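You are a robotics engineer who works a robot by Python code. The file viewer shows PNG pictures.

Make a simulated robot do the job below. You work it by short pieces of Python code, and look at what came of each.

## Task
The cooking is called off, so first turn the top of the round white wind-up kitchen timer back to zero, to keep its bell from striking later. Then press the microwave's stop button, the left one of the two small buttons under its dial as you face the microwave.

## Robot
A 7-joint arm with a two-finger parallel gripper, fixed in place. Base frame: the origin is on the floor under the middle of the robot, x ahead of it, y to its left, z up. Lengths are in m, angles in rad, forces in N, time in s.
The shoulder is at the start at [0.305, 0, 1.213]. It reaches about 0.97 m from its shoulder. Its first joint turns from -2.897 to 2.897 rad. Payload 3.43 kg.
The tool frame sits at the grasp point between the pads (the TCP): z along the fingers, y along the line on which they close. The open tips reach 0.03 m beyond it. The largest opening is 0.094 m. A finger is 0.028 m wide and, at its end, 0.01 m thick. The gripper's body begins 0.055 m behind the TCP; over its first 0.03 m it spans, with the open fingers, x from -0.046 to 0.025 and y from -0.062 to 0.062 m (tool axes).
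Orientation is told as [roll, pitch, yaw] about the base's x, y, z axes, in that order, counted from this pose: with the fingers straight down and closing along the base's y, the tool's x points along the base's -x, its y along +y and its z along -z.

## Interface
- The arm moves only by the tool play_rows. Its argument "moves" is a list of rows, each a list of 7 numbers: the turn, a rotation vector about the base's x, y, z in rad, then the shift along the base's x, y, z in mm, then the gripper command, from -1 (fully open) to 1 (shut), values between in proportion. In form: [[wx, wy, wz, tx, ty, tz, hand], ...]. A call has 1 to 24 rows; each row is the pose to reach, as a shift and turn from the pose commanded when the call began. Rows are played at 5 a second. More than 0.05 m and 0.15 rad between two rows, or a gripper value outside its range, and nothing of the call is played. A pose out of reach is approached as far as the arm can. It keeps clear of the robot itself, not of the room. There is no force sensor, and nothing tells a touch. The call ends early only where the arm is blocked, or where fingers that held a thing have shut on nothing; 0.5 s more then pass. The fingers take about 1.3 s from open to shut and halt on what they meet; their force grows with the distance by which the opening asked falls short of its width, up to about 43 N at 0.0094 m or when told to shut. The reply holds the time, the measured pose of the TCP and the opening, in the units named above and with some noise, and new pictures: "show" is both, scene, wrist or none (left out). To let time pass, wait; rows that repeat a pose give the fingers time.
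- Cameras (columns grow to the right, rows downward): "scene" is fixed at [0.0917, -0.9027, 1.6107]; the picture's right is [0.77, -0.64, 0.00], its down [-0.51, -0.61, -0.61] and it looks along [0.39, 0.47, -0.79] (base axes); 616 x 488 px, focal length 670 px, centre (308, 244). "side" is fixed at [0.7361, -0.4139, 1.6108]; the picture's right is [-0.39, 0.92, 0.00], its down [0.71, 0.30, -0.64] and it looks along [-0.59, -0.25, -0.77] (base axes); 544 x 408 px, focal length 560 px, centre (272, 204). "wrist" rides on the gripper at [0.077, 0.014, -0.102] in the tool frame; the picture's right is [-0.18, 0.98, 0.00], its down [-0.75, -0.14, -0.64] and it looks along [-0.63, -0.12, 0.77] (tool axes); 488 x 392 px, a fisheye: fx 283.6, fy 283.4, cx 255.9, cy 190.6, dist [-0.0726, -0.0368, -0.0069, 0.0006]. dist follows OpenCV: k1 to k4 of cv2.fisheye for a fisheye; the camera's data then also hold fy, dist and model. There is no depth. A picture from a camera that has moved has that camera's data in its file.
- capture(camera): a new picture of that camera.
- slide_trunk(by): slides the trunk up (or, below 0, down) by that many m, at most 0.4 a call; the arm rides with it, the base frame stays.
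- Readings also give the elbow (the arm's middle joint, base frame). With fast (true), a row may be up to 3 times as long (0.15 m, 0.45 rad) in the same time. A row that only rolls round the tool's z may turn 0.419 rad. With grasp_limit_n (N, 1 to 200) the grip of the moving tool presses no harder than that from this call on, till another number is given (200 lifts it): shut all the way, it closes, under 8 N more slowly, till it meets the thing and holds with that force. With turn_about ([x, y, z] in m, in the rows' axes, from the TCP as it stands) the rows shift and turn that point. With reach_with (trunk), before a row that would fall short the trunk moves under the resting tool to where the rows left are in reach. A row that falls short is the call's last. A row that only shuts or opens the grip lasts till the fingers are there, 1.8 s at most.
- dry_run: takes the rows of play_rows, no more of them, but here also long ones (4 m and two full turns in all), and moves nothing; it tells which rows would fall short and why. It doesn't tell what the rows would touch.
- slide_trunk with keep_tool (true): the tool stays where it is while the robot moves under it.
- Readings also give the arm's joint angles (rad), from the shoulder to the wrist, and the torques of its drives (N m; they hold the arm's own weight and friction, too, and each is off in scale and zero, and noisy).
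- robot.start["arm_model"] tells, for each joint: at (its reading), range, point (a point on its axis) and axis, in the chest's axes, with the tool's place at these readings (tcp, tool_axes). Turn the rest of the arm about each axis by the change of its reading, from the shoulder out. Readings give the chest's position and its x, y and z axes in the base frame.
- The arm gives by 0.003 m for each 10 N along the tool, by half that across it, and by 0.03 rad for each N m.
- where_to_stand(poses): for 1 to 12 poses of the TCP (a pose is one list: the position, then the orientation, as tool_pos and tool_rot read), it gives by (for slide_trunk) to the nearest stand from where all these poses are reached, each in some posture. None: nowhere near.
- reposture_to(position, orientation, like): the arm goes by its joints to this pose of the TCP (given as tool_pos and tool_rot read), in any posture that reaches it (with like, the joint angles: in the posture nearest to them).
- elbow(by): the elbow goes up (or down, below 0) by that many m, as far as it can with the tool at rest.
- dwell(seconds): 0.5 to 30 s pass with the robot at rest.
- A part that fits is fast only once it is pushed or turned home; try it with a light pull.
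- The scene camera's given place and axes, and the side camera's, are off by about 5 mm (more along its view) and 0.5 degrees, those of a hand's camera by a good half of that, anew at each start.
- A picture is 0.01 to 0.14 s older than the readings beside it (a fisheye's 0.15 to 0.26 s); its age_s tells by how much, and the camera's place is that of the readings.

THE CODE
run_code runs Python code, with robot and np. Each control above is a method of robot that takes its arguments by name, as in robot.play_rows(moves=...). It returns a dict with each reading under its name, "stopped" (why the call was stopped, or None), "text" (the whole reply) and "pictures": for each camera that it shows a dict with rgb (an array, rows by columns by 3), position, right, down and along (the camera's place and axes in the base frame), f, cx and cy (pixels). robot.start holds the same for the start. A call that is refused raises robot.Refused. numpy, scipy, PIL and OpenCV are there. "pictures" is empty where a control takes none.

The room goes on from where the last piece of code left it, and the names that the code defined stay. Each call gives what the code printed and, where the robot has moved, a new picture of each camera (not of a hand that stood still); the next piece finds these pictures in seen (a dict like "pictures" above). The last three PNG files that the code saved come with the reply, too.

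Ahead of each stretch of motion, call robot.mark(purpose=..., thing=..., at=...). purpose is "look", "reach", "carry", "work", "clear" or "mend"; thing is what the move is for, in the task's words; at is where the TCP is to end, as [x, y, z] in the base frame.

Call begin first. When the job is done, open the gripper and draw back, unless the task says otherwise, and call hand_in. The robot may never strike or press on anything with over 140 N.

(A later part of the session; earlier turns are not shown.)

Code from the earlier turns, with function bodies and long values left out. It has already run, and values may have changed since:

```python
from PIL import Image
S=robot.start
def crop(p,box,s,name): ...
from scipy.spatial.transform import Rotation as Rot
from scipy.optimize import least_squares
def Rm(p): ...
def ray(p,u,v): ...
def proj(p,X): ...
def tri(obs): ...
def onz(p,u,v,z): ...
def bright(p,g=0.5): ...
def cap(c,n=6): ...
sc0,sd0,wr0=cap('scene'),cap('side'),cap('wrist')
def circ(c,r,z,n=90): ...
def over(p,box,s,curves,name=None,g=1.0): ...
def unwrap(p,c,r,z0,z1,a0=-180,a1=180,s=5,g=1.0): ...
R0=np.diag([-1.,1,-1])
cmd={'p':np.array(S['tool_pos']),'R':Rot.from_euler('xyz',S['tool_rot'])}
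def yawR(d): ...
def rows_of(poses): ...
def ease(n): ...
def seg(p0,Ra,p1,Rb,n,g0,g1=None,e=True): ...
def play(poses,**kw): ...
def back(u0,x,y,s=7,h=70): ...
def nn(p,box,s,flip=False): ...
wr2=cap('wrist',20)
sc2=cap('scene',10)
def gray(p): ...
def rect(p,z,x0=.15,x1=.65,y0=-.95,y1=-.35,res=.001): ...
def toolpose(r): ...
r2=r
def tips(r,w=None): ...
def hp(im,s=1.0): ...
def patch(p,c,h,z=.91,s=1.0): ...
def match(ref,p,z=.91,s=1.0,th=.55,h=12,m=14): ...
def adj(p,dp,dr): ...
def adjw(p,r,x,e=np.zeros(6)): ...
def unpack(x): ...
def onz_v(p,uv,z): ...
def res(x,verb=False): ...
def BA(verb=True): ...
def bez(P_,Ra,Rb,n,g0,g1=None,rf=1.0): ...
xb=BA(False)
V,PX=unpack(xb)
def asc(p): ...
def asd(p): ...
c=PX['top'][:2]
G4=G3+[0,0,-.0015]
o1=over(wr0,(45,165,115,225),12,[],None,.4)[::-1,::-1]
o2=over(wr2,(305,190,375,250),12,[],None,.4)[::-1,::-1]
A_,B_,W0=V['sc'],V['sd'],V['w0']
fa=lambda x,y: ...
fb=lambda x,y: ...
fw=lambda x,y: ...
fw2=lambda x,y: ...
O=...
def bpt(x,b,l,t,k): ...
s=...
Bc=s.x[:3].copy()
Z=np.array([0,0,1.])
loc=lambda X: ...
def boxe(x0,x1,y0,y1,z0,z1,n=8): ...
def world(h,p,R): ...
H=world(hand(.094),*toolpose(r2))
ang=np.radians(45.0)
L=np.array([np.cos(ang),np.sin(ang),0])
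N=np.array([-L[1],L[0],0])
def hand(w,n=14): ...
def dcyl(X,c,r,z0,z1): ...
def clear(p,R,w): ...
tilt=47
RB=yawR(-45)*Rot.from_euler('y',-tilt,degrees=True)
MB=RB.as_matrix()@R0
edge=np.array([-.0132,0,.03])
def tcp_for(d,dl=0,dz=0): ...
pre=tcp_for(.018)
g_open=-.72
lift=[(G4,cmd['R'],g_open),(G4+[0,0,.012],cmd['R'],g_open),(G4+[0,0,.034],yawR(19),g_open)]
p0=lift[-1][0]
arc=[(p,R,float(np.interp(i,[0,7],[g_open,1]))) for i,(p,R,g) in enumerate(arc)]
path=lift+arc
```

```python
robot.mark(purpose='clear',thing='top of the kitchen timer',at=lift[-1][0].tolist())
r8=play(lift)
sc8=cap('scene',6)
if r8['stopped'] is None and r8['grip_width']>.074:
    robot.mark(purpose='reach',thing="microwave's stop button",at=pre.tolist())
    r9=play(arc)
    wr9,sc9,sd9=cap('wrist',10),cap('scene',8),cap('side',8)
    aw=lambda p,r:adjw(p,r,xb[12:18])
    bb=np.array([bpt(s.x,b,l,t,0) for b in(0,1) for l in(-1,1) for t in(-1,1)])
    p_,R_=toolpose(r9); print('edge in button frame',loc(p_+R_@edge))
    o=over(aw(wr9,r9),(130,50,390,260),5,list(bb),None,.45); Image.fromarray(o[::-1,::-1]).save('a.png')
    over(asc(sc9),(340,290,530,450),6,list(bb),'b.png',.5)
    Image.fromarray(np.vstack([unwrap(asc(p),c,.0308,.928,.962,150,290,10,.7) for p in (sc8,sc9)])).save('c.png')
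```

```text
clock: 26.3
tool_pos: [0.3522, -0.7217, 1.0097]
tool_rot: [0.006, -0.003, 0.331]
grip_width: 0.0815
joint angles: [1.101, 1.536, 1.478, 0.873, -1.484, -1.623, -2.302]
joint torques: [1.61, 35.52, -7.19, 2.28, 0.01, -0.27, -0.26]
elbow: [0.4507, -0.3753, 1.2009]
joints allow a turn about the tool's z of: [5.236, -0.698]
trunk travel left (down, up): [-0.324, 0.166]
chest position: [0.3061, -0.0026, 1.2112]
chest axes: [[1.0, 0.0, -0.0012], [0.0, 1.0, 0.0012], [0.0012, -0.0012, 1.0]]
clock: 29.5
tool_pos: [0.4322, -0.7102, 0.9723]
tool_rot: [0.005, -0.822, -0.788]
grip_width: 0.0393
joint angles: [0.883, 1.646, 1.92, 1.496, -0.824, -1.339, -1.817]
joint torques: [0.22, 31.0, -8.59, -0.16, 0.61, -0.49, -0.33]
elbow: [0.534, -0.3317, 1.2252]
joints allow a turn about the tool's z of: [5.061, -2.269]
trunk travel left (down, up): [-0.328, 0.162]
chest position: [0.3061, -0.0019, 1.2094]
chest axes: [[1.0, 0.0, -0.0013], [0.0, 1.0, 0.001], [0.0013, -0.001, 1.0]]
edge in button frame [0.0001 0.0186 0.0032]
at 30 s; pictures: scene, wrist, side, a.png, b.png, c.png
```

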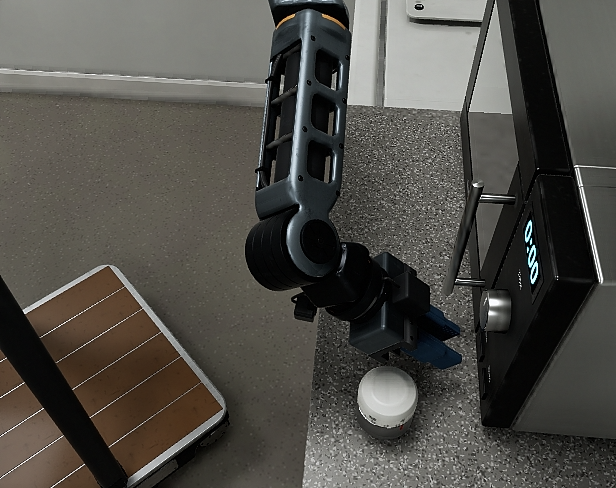

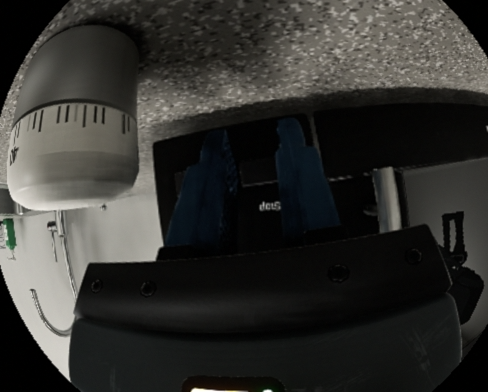

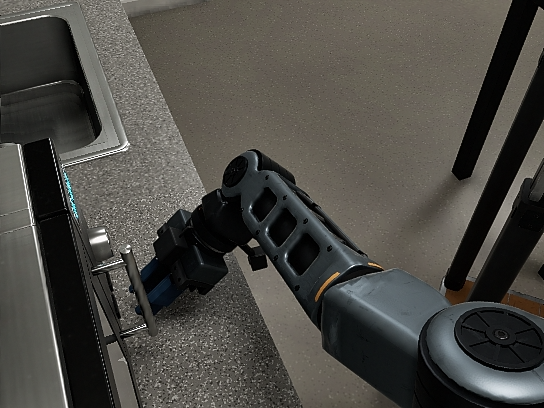

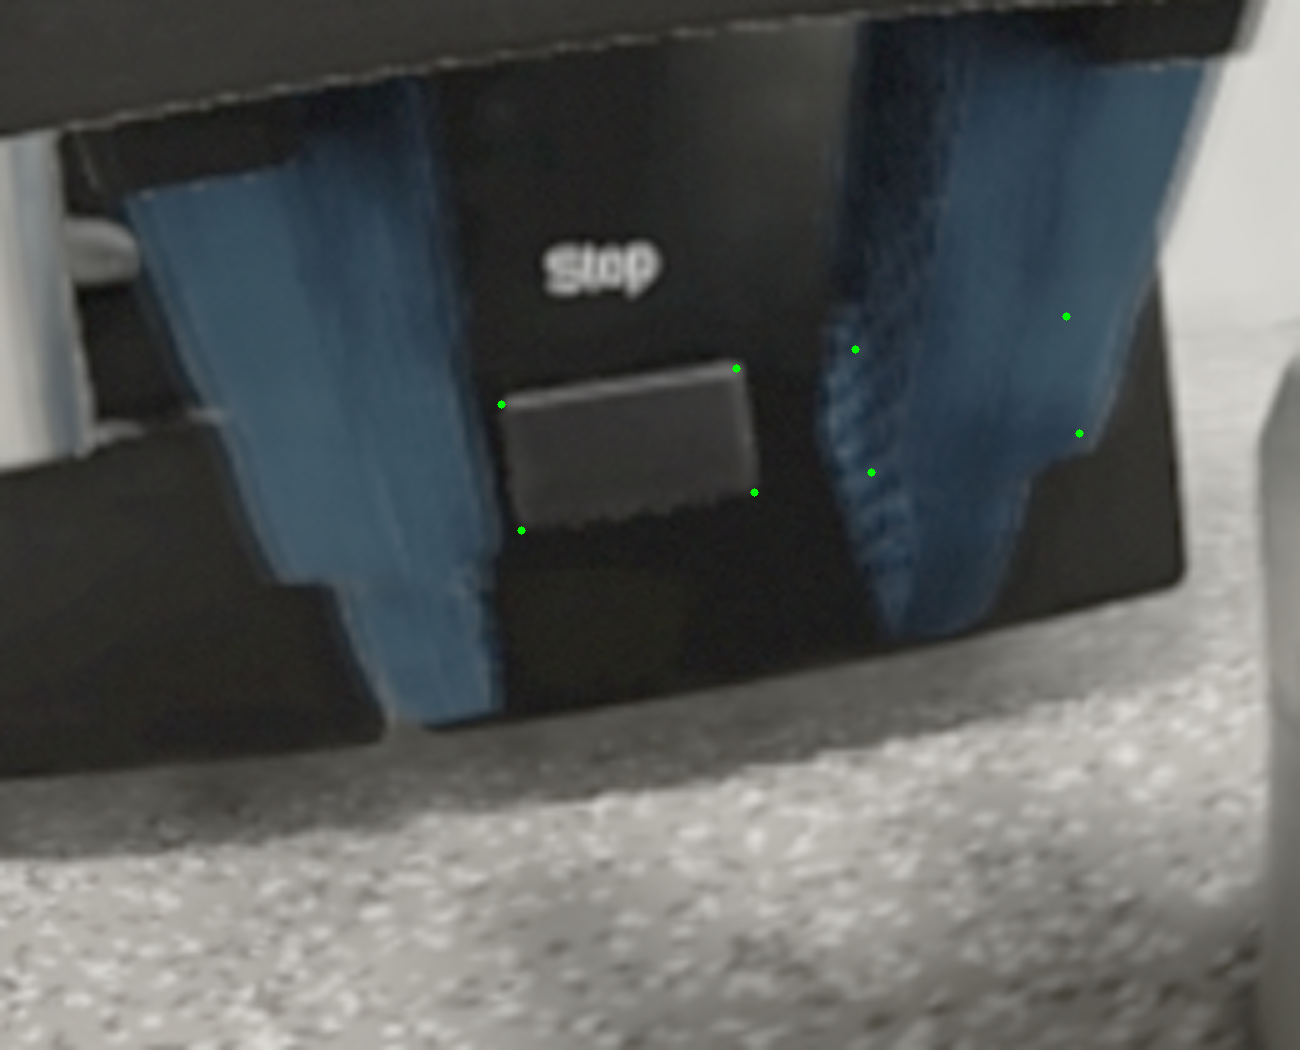

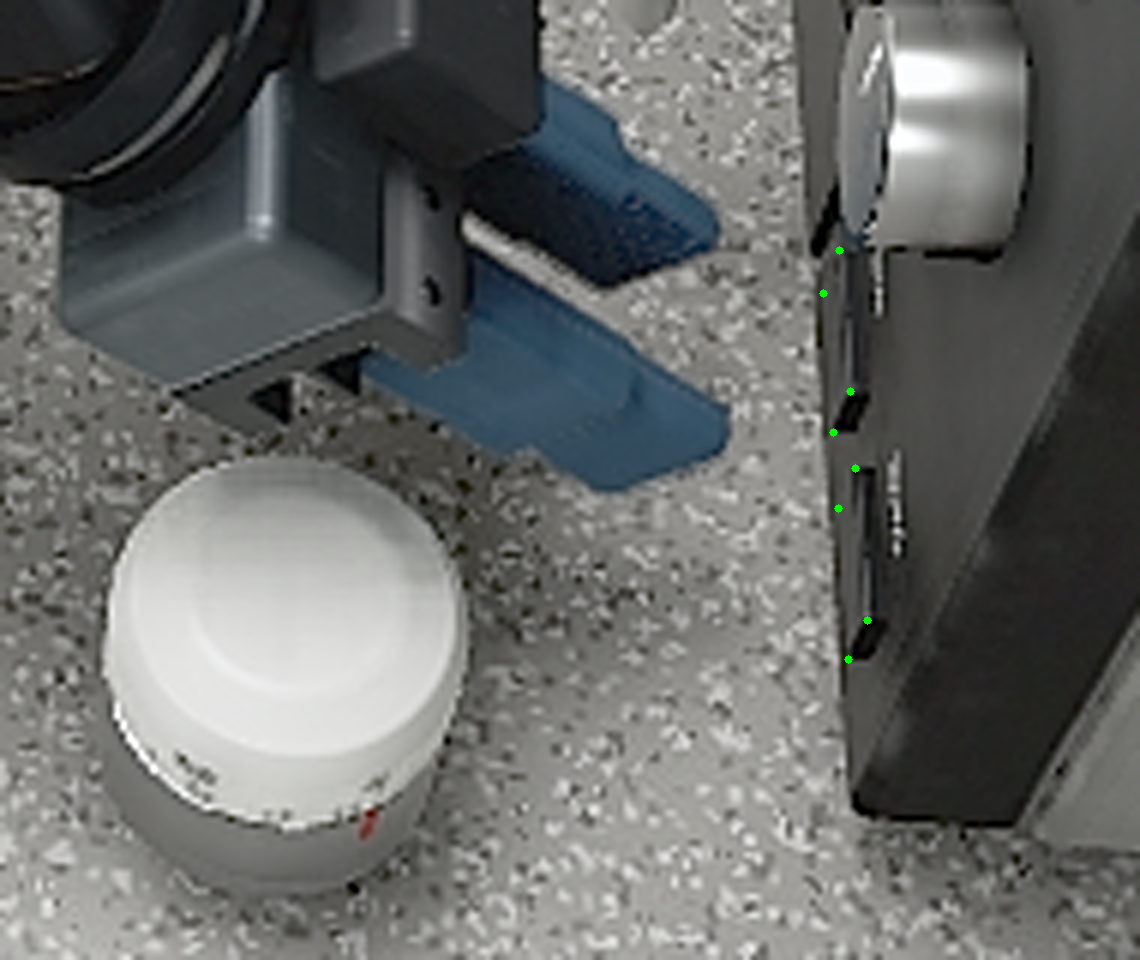

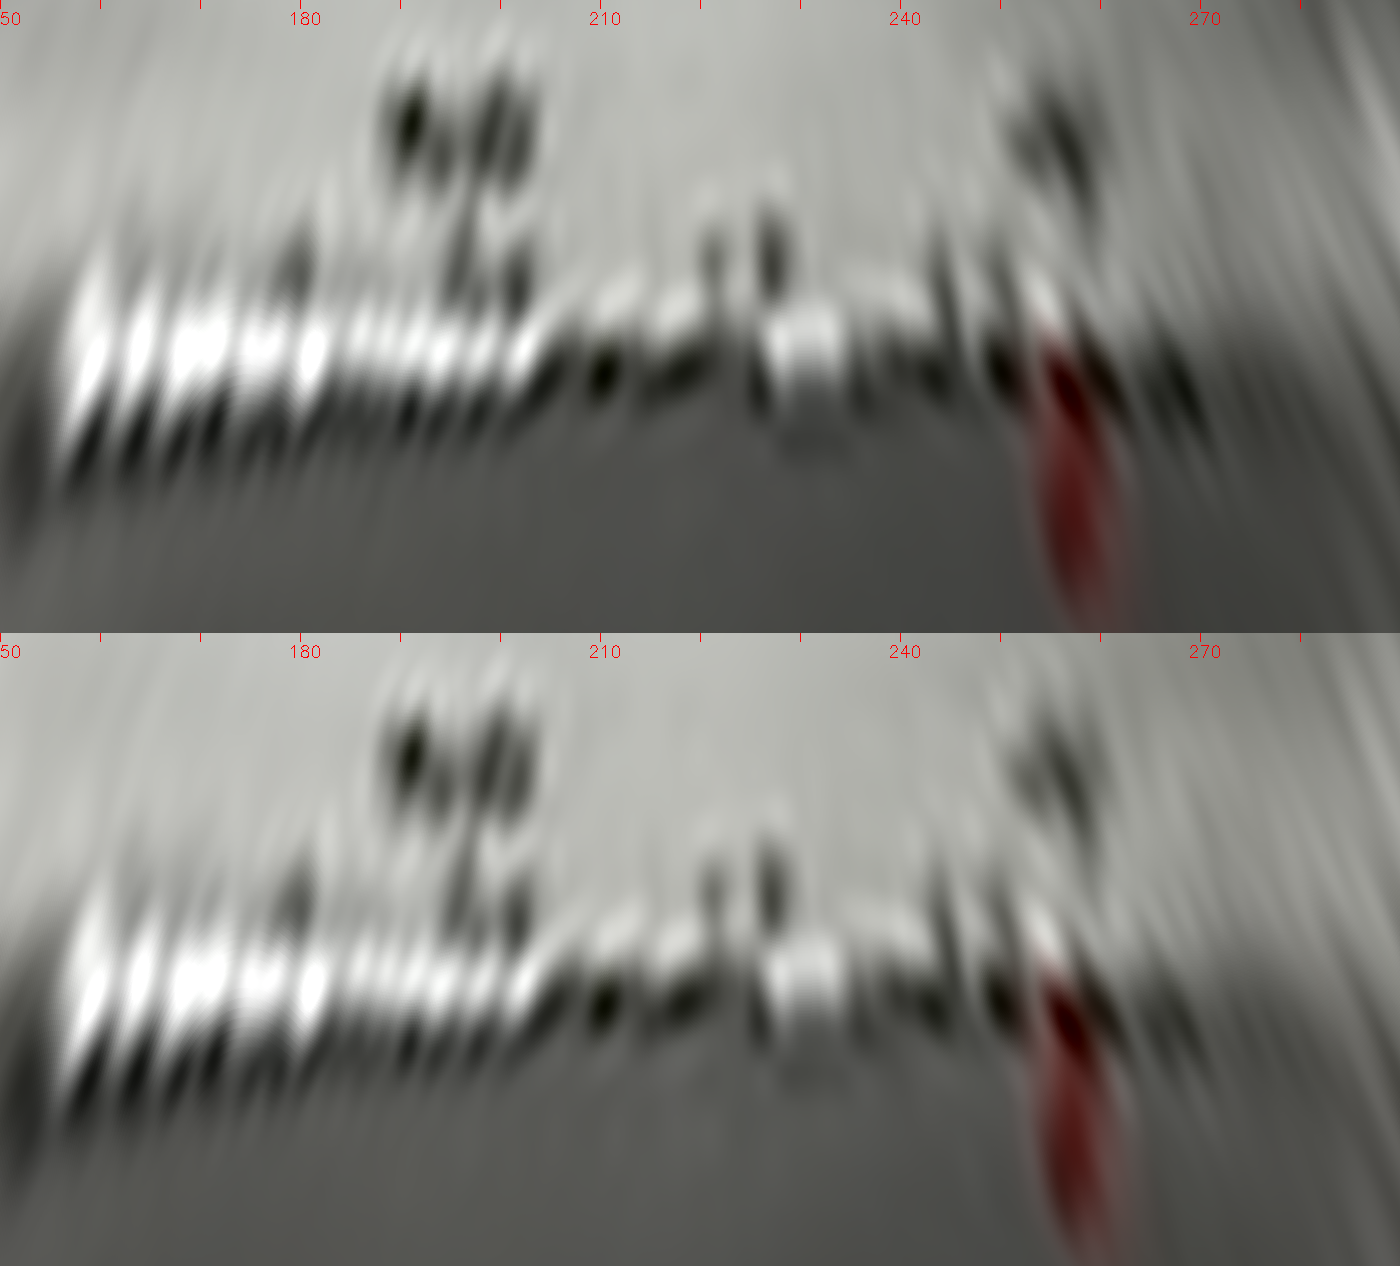

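```python
q=robot.capture(camera='wrist'); print(q['text'])
wr10,sc10=cap('wrist',10),cap('scene',8)
Image.fromarray(unwrap(aw(wr10,r9),c+[-.0003,-.0008],.0308,.925,.968,30,170,9,.6)).save('a.png')
o=over(wr10,(0,0,488,392),2,[],None,.5); Image.fromarray(o[::-1,::-1]).save('b.png')
over(asc(sc10),(340,290,530,450),5,[],'c.png',.5);
```

```text
taken
at 32 s; pictures: a.png, b.png, c.png
```

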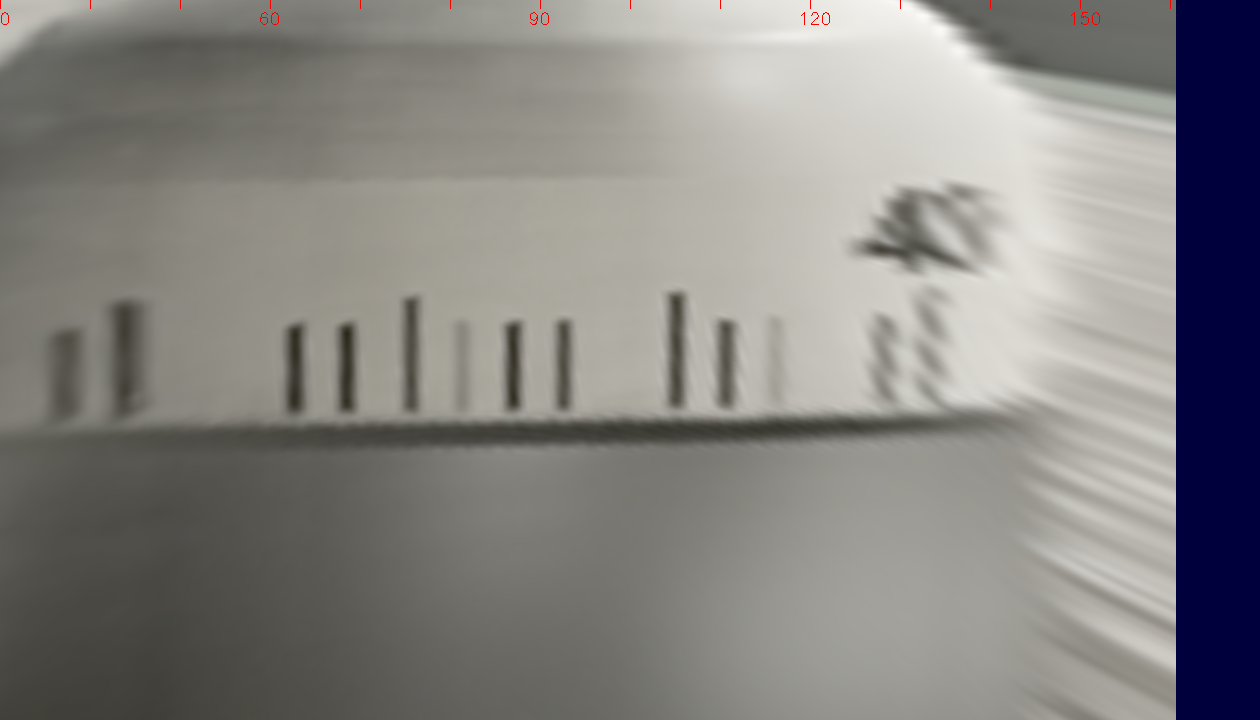

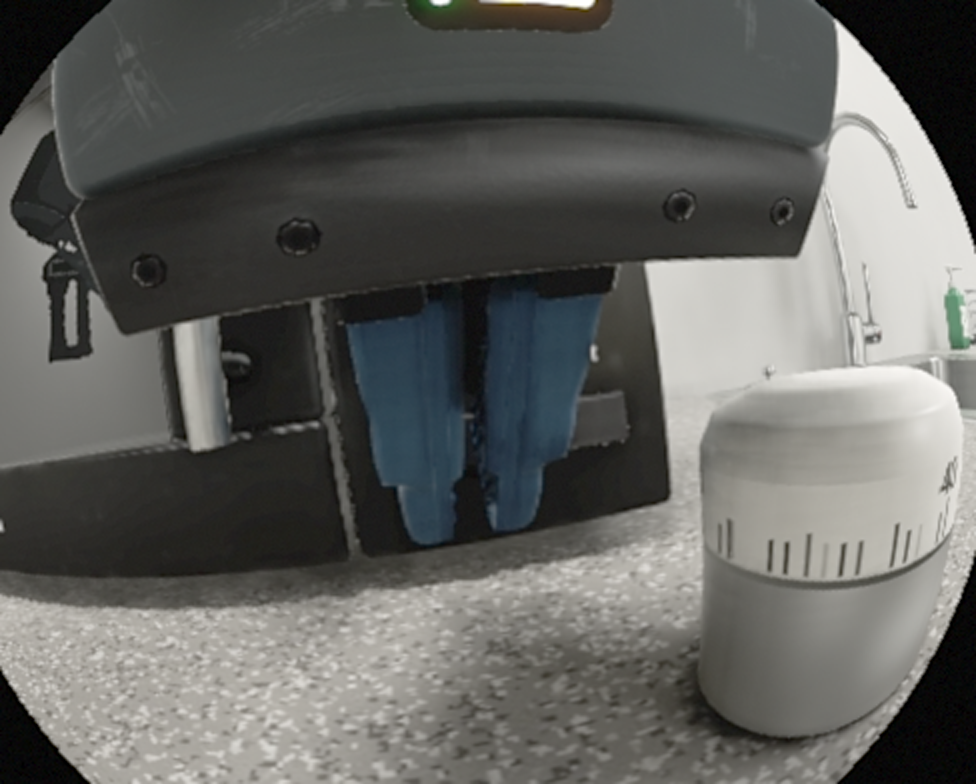

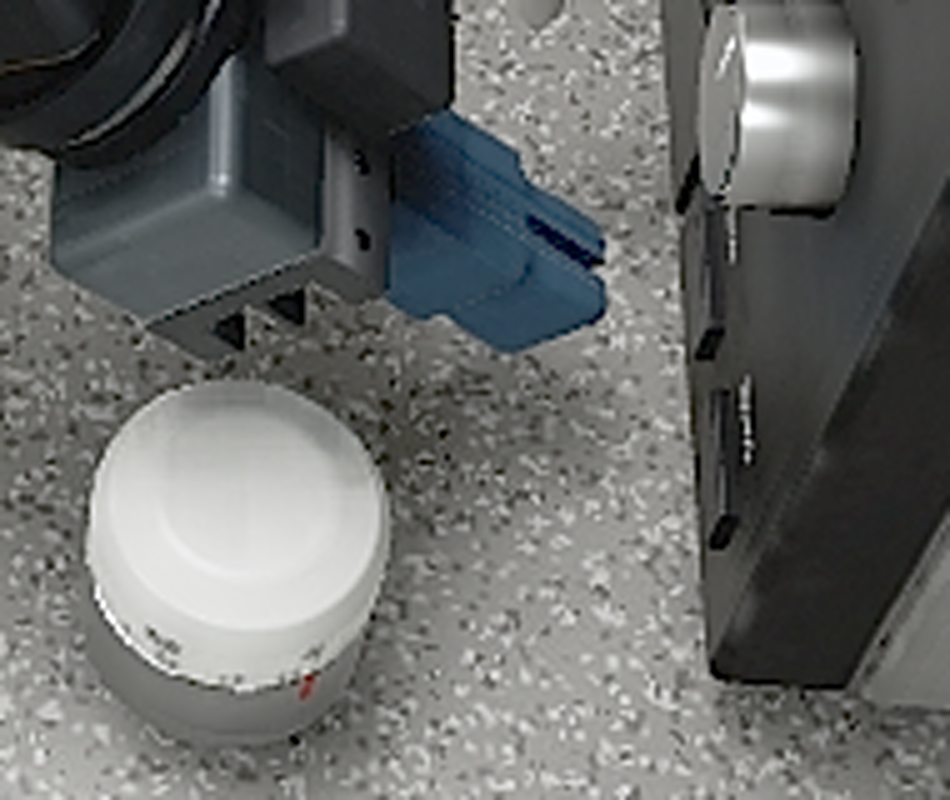

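```python
dz=-.002
robot.mark(purpose='work',thing="microwave's stop button",at=tcp_for(-.0055,0,dz).tolist())
r11=play([(tcp_for(.013,0,dz*.6),RB,1),(tcp_for(.007,0,dz),RB,1)],grasp_limit_n=200)
p_,R_=toolpose(r11); e11=loc(p_+R_@edge); print('edge',e11)
sc11=cap('scene',1)
if r11['grip_width']<.004 and abs(e11[0])<.003 and abs(e11[2])<.003:
    r12=play([(tcp_for(d,0,dz),RB,1) for d in (.003,-.0005,-.0035,-.0055)])
    p_,R_=toolpose(r12); print('edge',loc(p_+R_@edge))
    wr12,sc12,sd12=cap('wrist',3),cap('scene',4),cap('side',4)
    Image.fromarray(np.hstack([over(p,(445,310,510,410),10,[],None,.45) for p in (sc10,sc12)])).save('a.png')
    Image.fromarray(np.hstack([over(p,(95,260,160,335),10,[],None,.45) for p in (sd9,sd12)])).save('b.png')
    o=over(wr12,(130,50,390,260),4,[],None,.45); Image.fromarray(o[::-1,::-1]).save('c.png')
```

```text
clock: 32.5
tool_pos: [0.4403, -0.7177, 0.9679]
tool_rot: [0.001, -0.826, -0.786]
grip_width: 0.0
joint angles: [0.887, 1.658, 1.936, 1.468, -0.838, -1.306, -1.808]
joint torques: [0.82, 31.7, -8.62, -0.1, 0.59, -0.38, -0.29]
elbow: [0.5306, -0.3362, 1.2254]
joints allow a turn about the tool's z of: [5.061, -2.443]
trunk travel left (down, up): [-0.321, 0.169]
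chest position: [0.307, -0.0013, 1.2051]
chest axes: [[1.0, 0.0, -0.0013], [0.0, 1.0, 0.001], [0.0013, -0.001, 1.0]]
edge [ 0.0005  0.0076 -0.0011]
clock: 33.5
tool_pos: [0.4488, -0.7243, 0.9674]
tool_rot: [0.002, -0.82, -0.784]
grip_width: 0.0
joint angles: [0.887, 1.651, 1.932, 1.431, -0.841, -1.285, -1.778]
joint torques: [-0.59, 32.17, -8.26, -1.85, 1.2, -0.13, -0.26]
elbow: [0.5322, -0.3344, 1.2242]
joints allow a turn about the tool's z of: [5.061, -2.443]
trunk travel left (down, up): [-0.321, 0.169]
chest position: [0.3069, -0.001, 1.2051]
chest axes: [[1.0, 0.0, -0.0012], [0.0, 1.0, 0.0008], [0.0012, -0.0008, 1.0]]
edge [ 0.0019 -0.003  -0.0017]
at 34 s; pictures: scene, wrist, side, a.png, b.png, c.png
```

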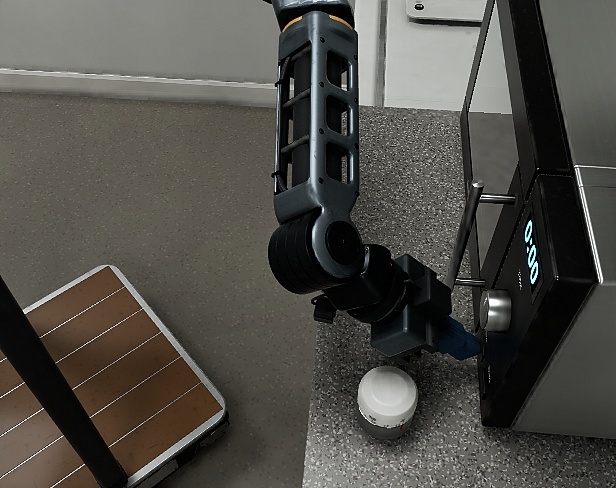

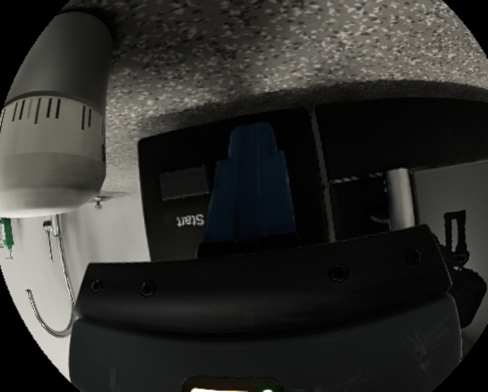

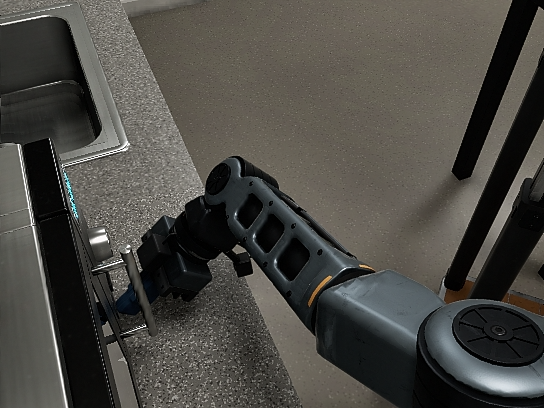

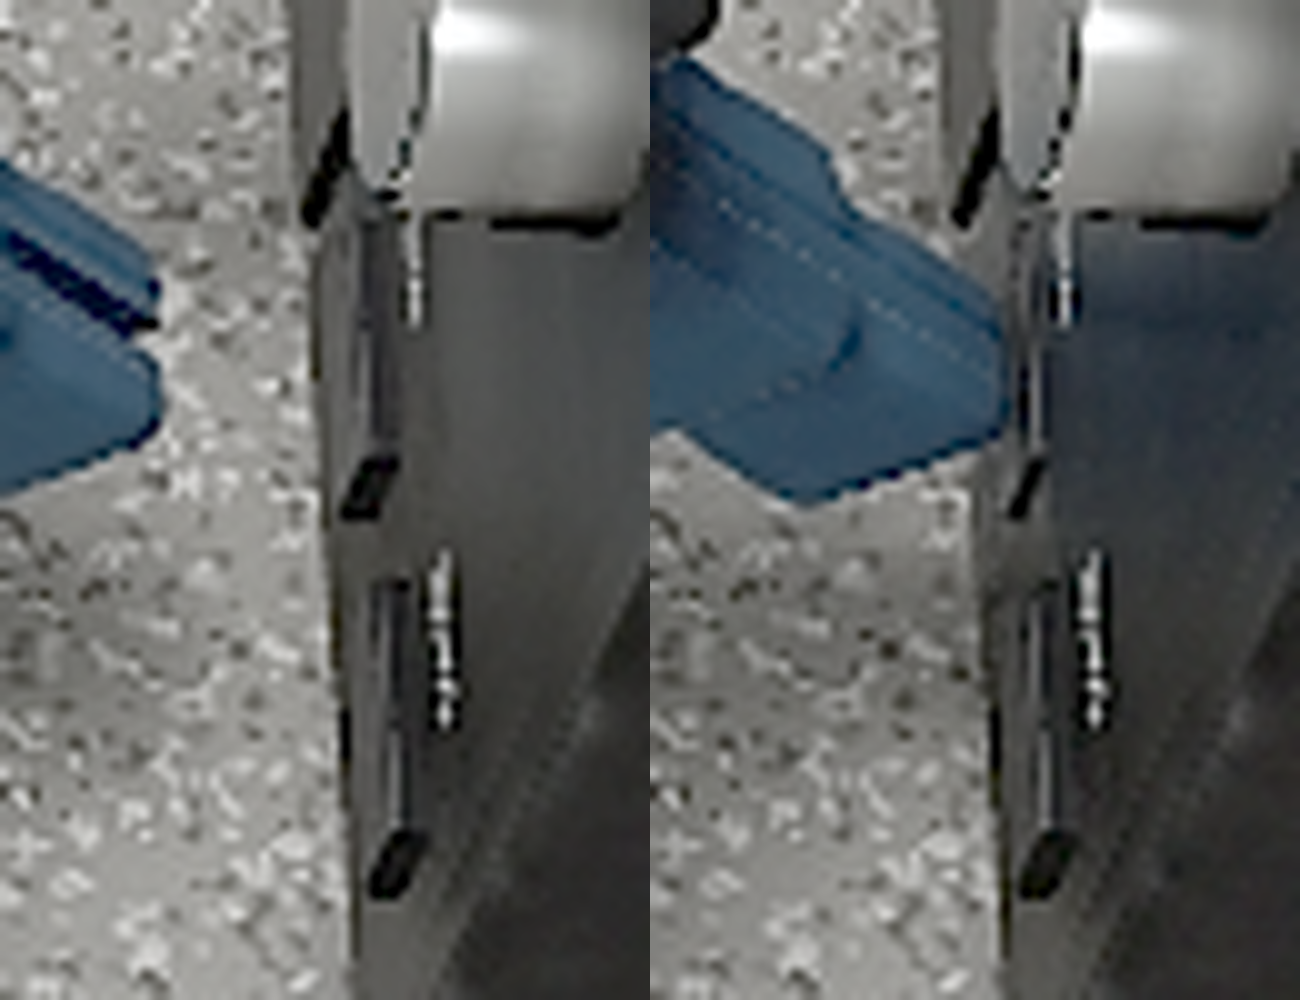

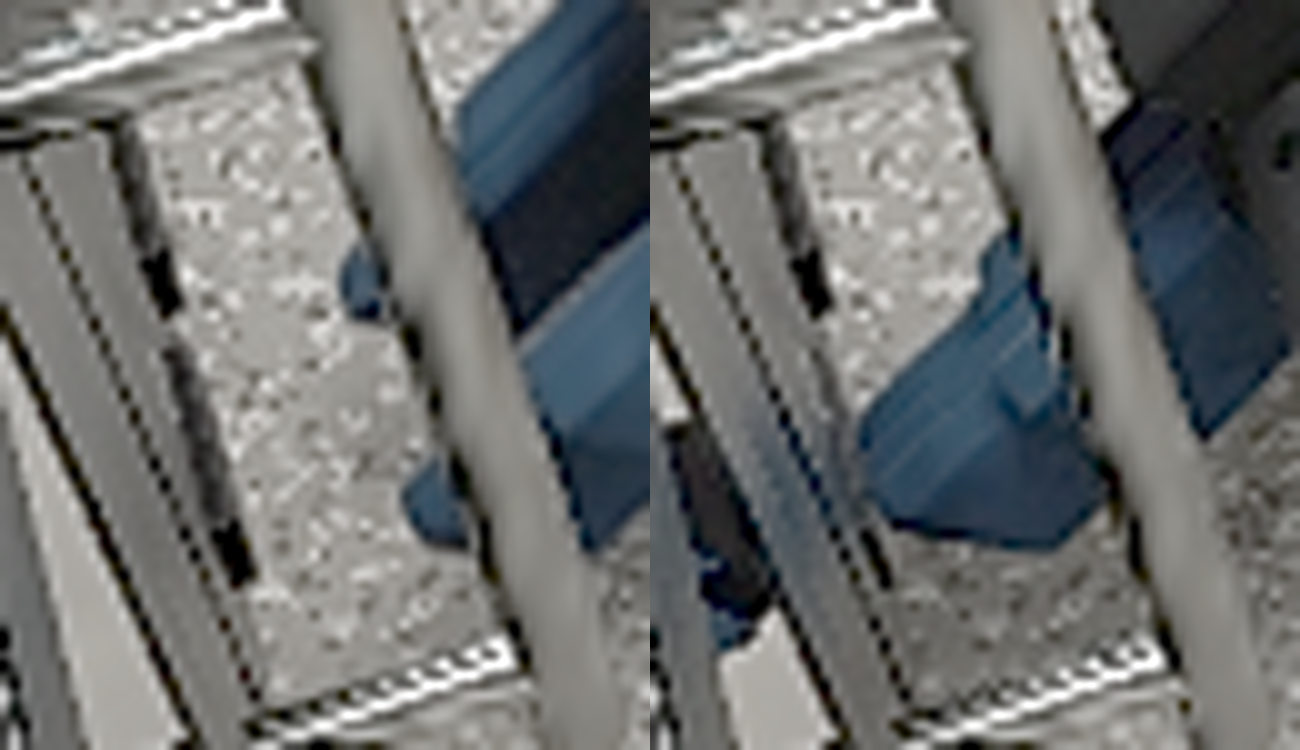

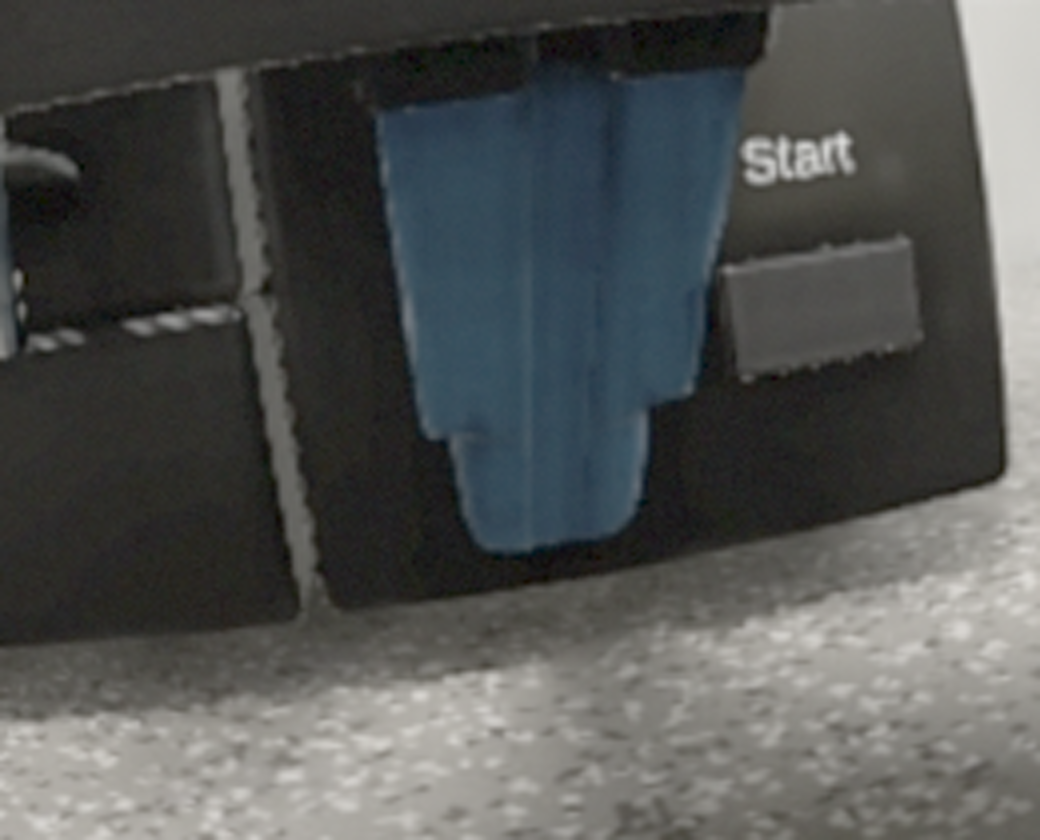

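```python
robot.mark(purpose='work',thing="microwave's stop button",at=tcp_for(-.008,-.0005,dz).tolist())
r13=play([(tcp_for(-.008,-.0005,dz),RB,1)])
p_,R_=toolpose(r13); print('edge',loc(p_+R_@edge))
sc13,sd13=cap('scene',3),cap('side',3)
Image.fromarray(np.hstack([over(p,(460,320,505,410),12,[],None,.45) for p in (sc10,sc12,sc13)])).save('a.png')
Image.fromarray(np.hstack([over(p,(98,265,138,330),12,[],None,.45) for p in (sd9,sd12,sd13)])).save('b.png')
```

```text
clock: 33.9
tool_pos: [0.4489, -0.7245, 0.9675]
tool_rot: [0.001, -0.817, -0.783]
grip_width: 0.0
joint angles: [0.888, 1.649, 1.929, 1.426, -0.846, -1.286, -1.775]
joint torques: [-1.15, 33.61, -8.84, -4.18, 1.74, 0.16, -0.22]
elbow: [0.5296, -0.3346, 1.2213]
joints allow a turn about the tool's z of: [4.887, -2.443]
trunk travel left (down, up): [-0.321, 0.169]
chest position: [0.306, -0.0008, 1.2056]
chest axes: [[1.0, 0.0001, -0.0011], [-0.0001, 1.0, 0.0005], [0.0011, -0.0005, 1.0]]
edge [ 0.0018 -0.0032 -0.0017]
at 34 s; pictures: scene, wrist, side, a.png, b.png
```

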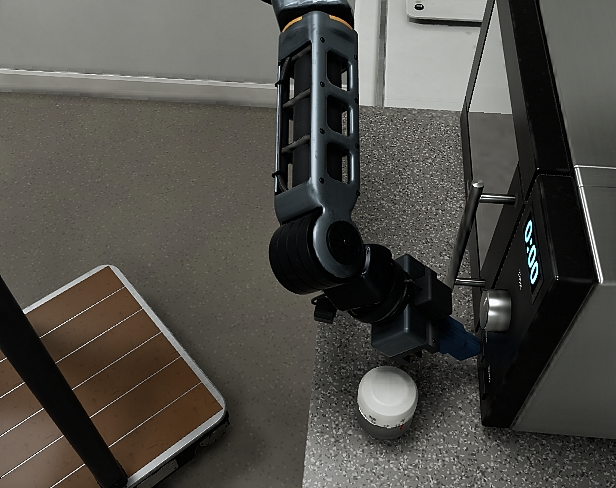

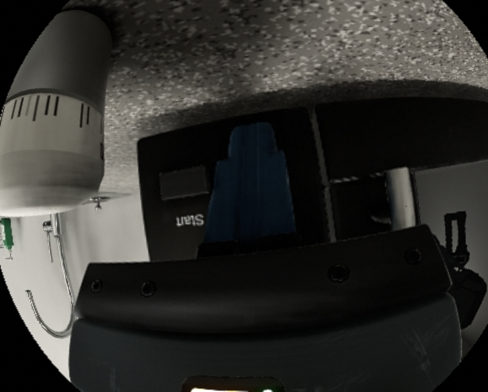

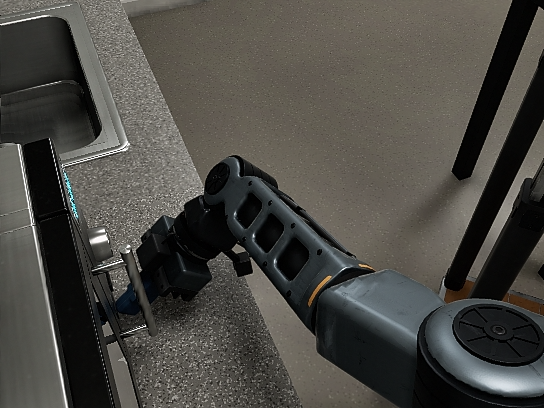

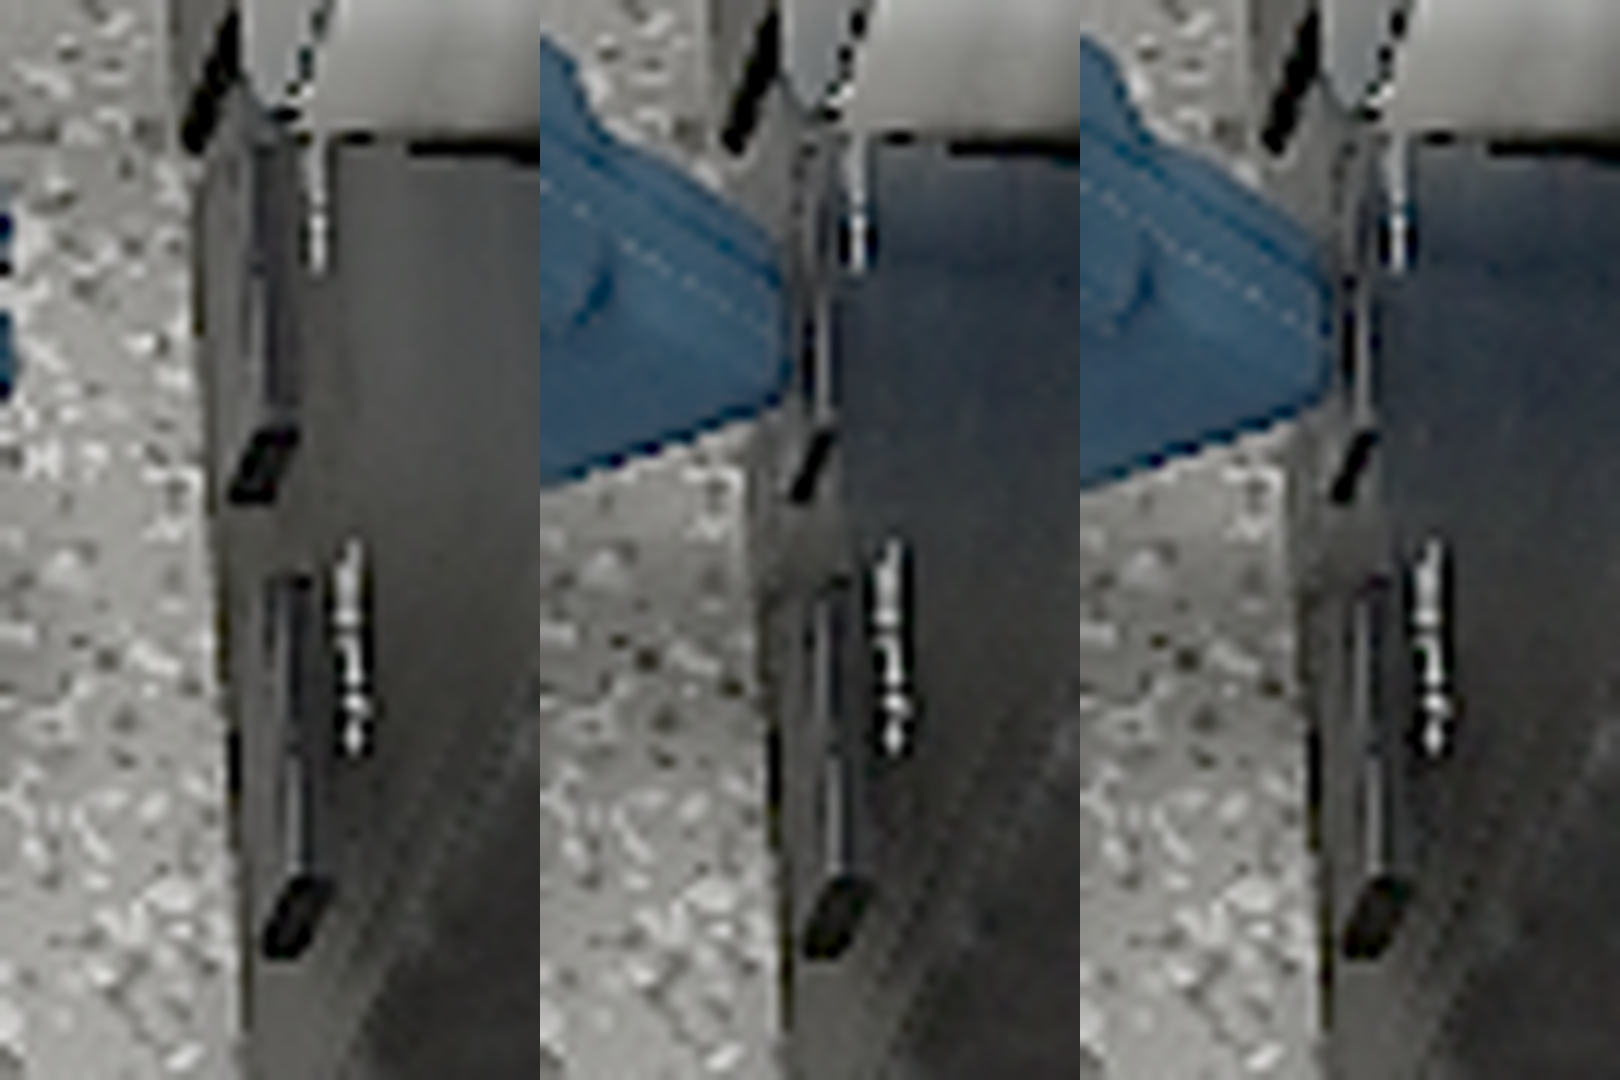

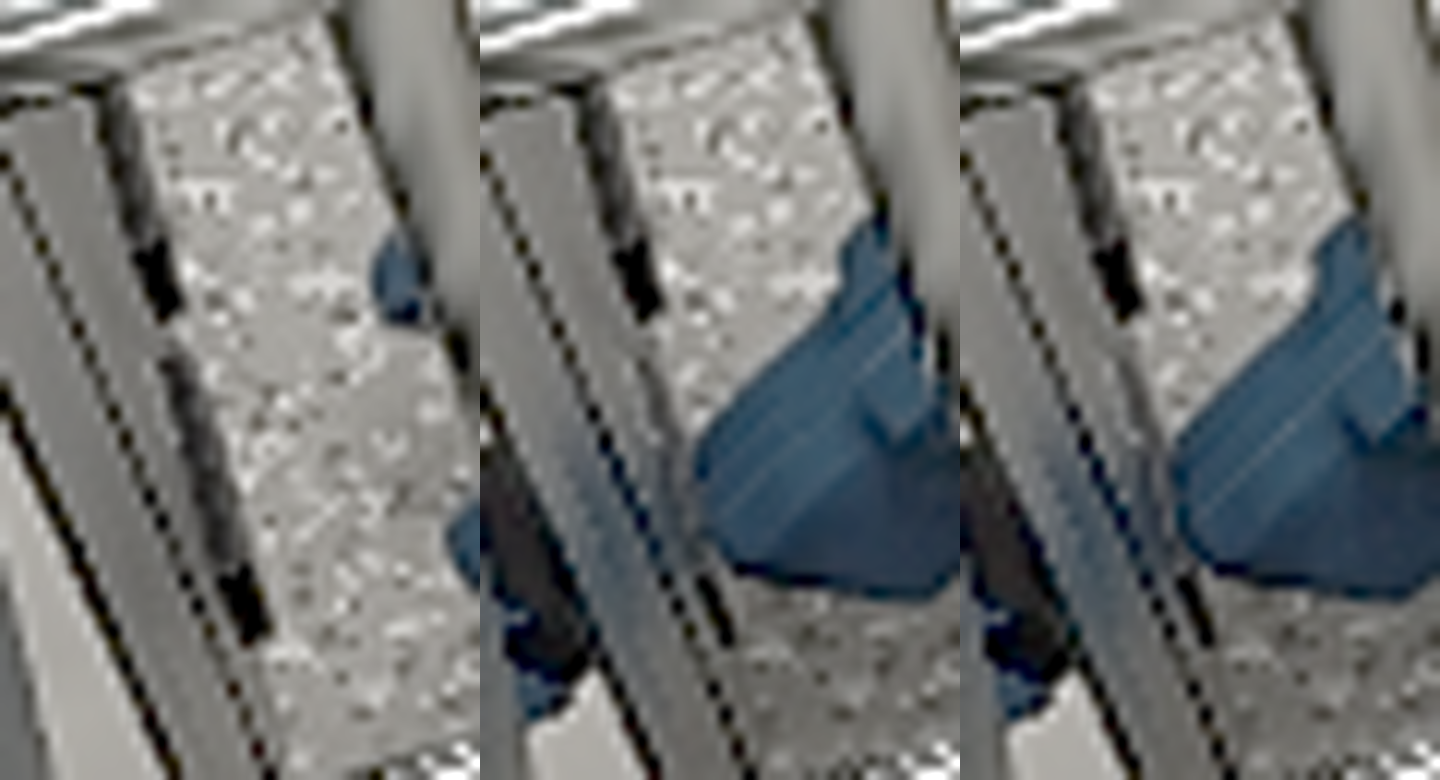

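```python
p0=cmd['p'].copy(); end=p0+N*.13+Z*.11+L*.01
back_=bez([p0,p0+N*.03,p0+N*.065+Z*.065,end],RB,RB,9,1)
gs=[1,1,1,1,.5,0,-.5,-1,-1]
back_=[(p,R,g) for (p,R,_),g in zip(back_,gs)]
cl=[clear(p,R,.047*(1-g)) for p,R,g in back_]
for k in cl: print(k)
dr=robot.dry_run(moves=rows_of(back_))['text']; print(dr)
if all(k['timer'][0]>=12 and k['handle'][0]>=12 and k['dial'][0]>=12 for k in cl) and 'every row' in dr:
    robot.mark(purpose='clear',thing="microwave's stop button",at=end.tolist())
    r14=play(back_)
    sc14,sd14,wr14=cap('scene',8),cap('side',4),cap('wrist',4)
    Image.fromarray(np.hstack([over(p,(345,200,560,450),4,[],None,.55) for p in (sc0,sc14)])).save('a.png')
    Image.fromarray(np.vstack([unwrap(asc(p),c,.0308,.928,.962,150,290,10,.7) for p in (sc8,sc14)])).save('b.png')
```

```text
{'timer': (17, 'body'), 'handle': (13, 'body'), 'face': (-2, 'f2'), 'dial': (22, 'motor'), 'counter': (28, 'f1')}
{'timer': (21, 'body'), 'handle': (22, 'body'), 'face': (7, 'f1'), 'dial': (31, 'motor'), 'counter': (32, 'f1')}
{'timer': (27, 'f2'), 'handle': (33, 'body'), 'face': (19, 'f1'), 'dial': (43, 'motor'), 'counter': (41, 'f1')}
{'timer': (27, 'f2'), 'handle': (40, 'f1'), 'face': (34, 'f1'), 'dial': (54, 'f2'), 'counter': (56, 'f1')}
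{'timer': (21, 'f2'), 'handle': (31, 'f1'), 'face': (52, 'f1'), 'dial': (52, 'f2'), 'counter': (75, 'f1')}
{'timer': (34, 'f2'), 'handle': (35, 'f1'), 'face': (71, 'f1'), 'dial': (57, 'f2'), 'counter': (95, 'f1')}
{'timer': (52, 'f2'), 'handle': (49, 'f1'), 'face': (90, 'f1'), 'dial': (72, 'f2'), 'counter': (113, 'f1')}
{'timer': (66, 'f2'), 'handle': (66, 'f1'), 'face': (108, 'f1'), 'dial': (90, 'f2'), 'counter': (127, 'f1')}
{'timer': (77, 'f2'), 'handle': (79, 'f1'), 'face': (121, 'f1'), 'dial': (103, 'f2'), 'counter': (137, 'f1')}
every row is in reach
clock: 36.3
tool_pos: [0.3639, -0.6292, 1.08]
tool_rot: [-0.002, -0.823, -0.785]
grip_width: 0.094
joint angles: [0.84, 1.855, 1.789, 1.838, -1.009, -1.562, -1.948]
joint torques: [1.59, 26.33, -8.81, -1.06, 0.59, -0.49, -0.29]
elbow: [0.5369, -0.3152, 1.308]
joints allow a turn about the tool's z of: [1.571, -1.571]
trunk travel left (down, up): [-0.321, 0.169]
chest position: [0.3068, -0.0014, 1.2041]
chest axes: [[1.0, 0.0, -0.0012], [0.0, 1.0, 0.0009], [0.0012, -0.0009, 1.0]]
at 36 s; pictures: scene, wrist, side, a.png, b.png
```

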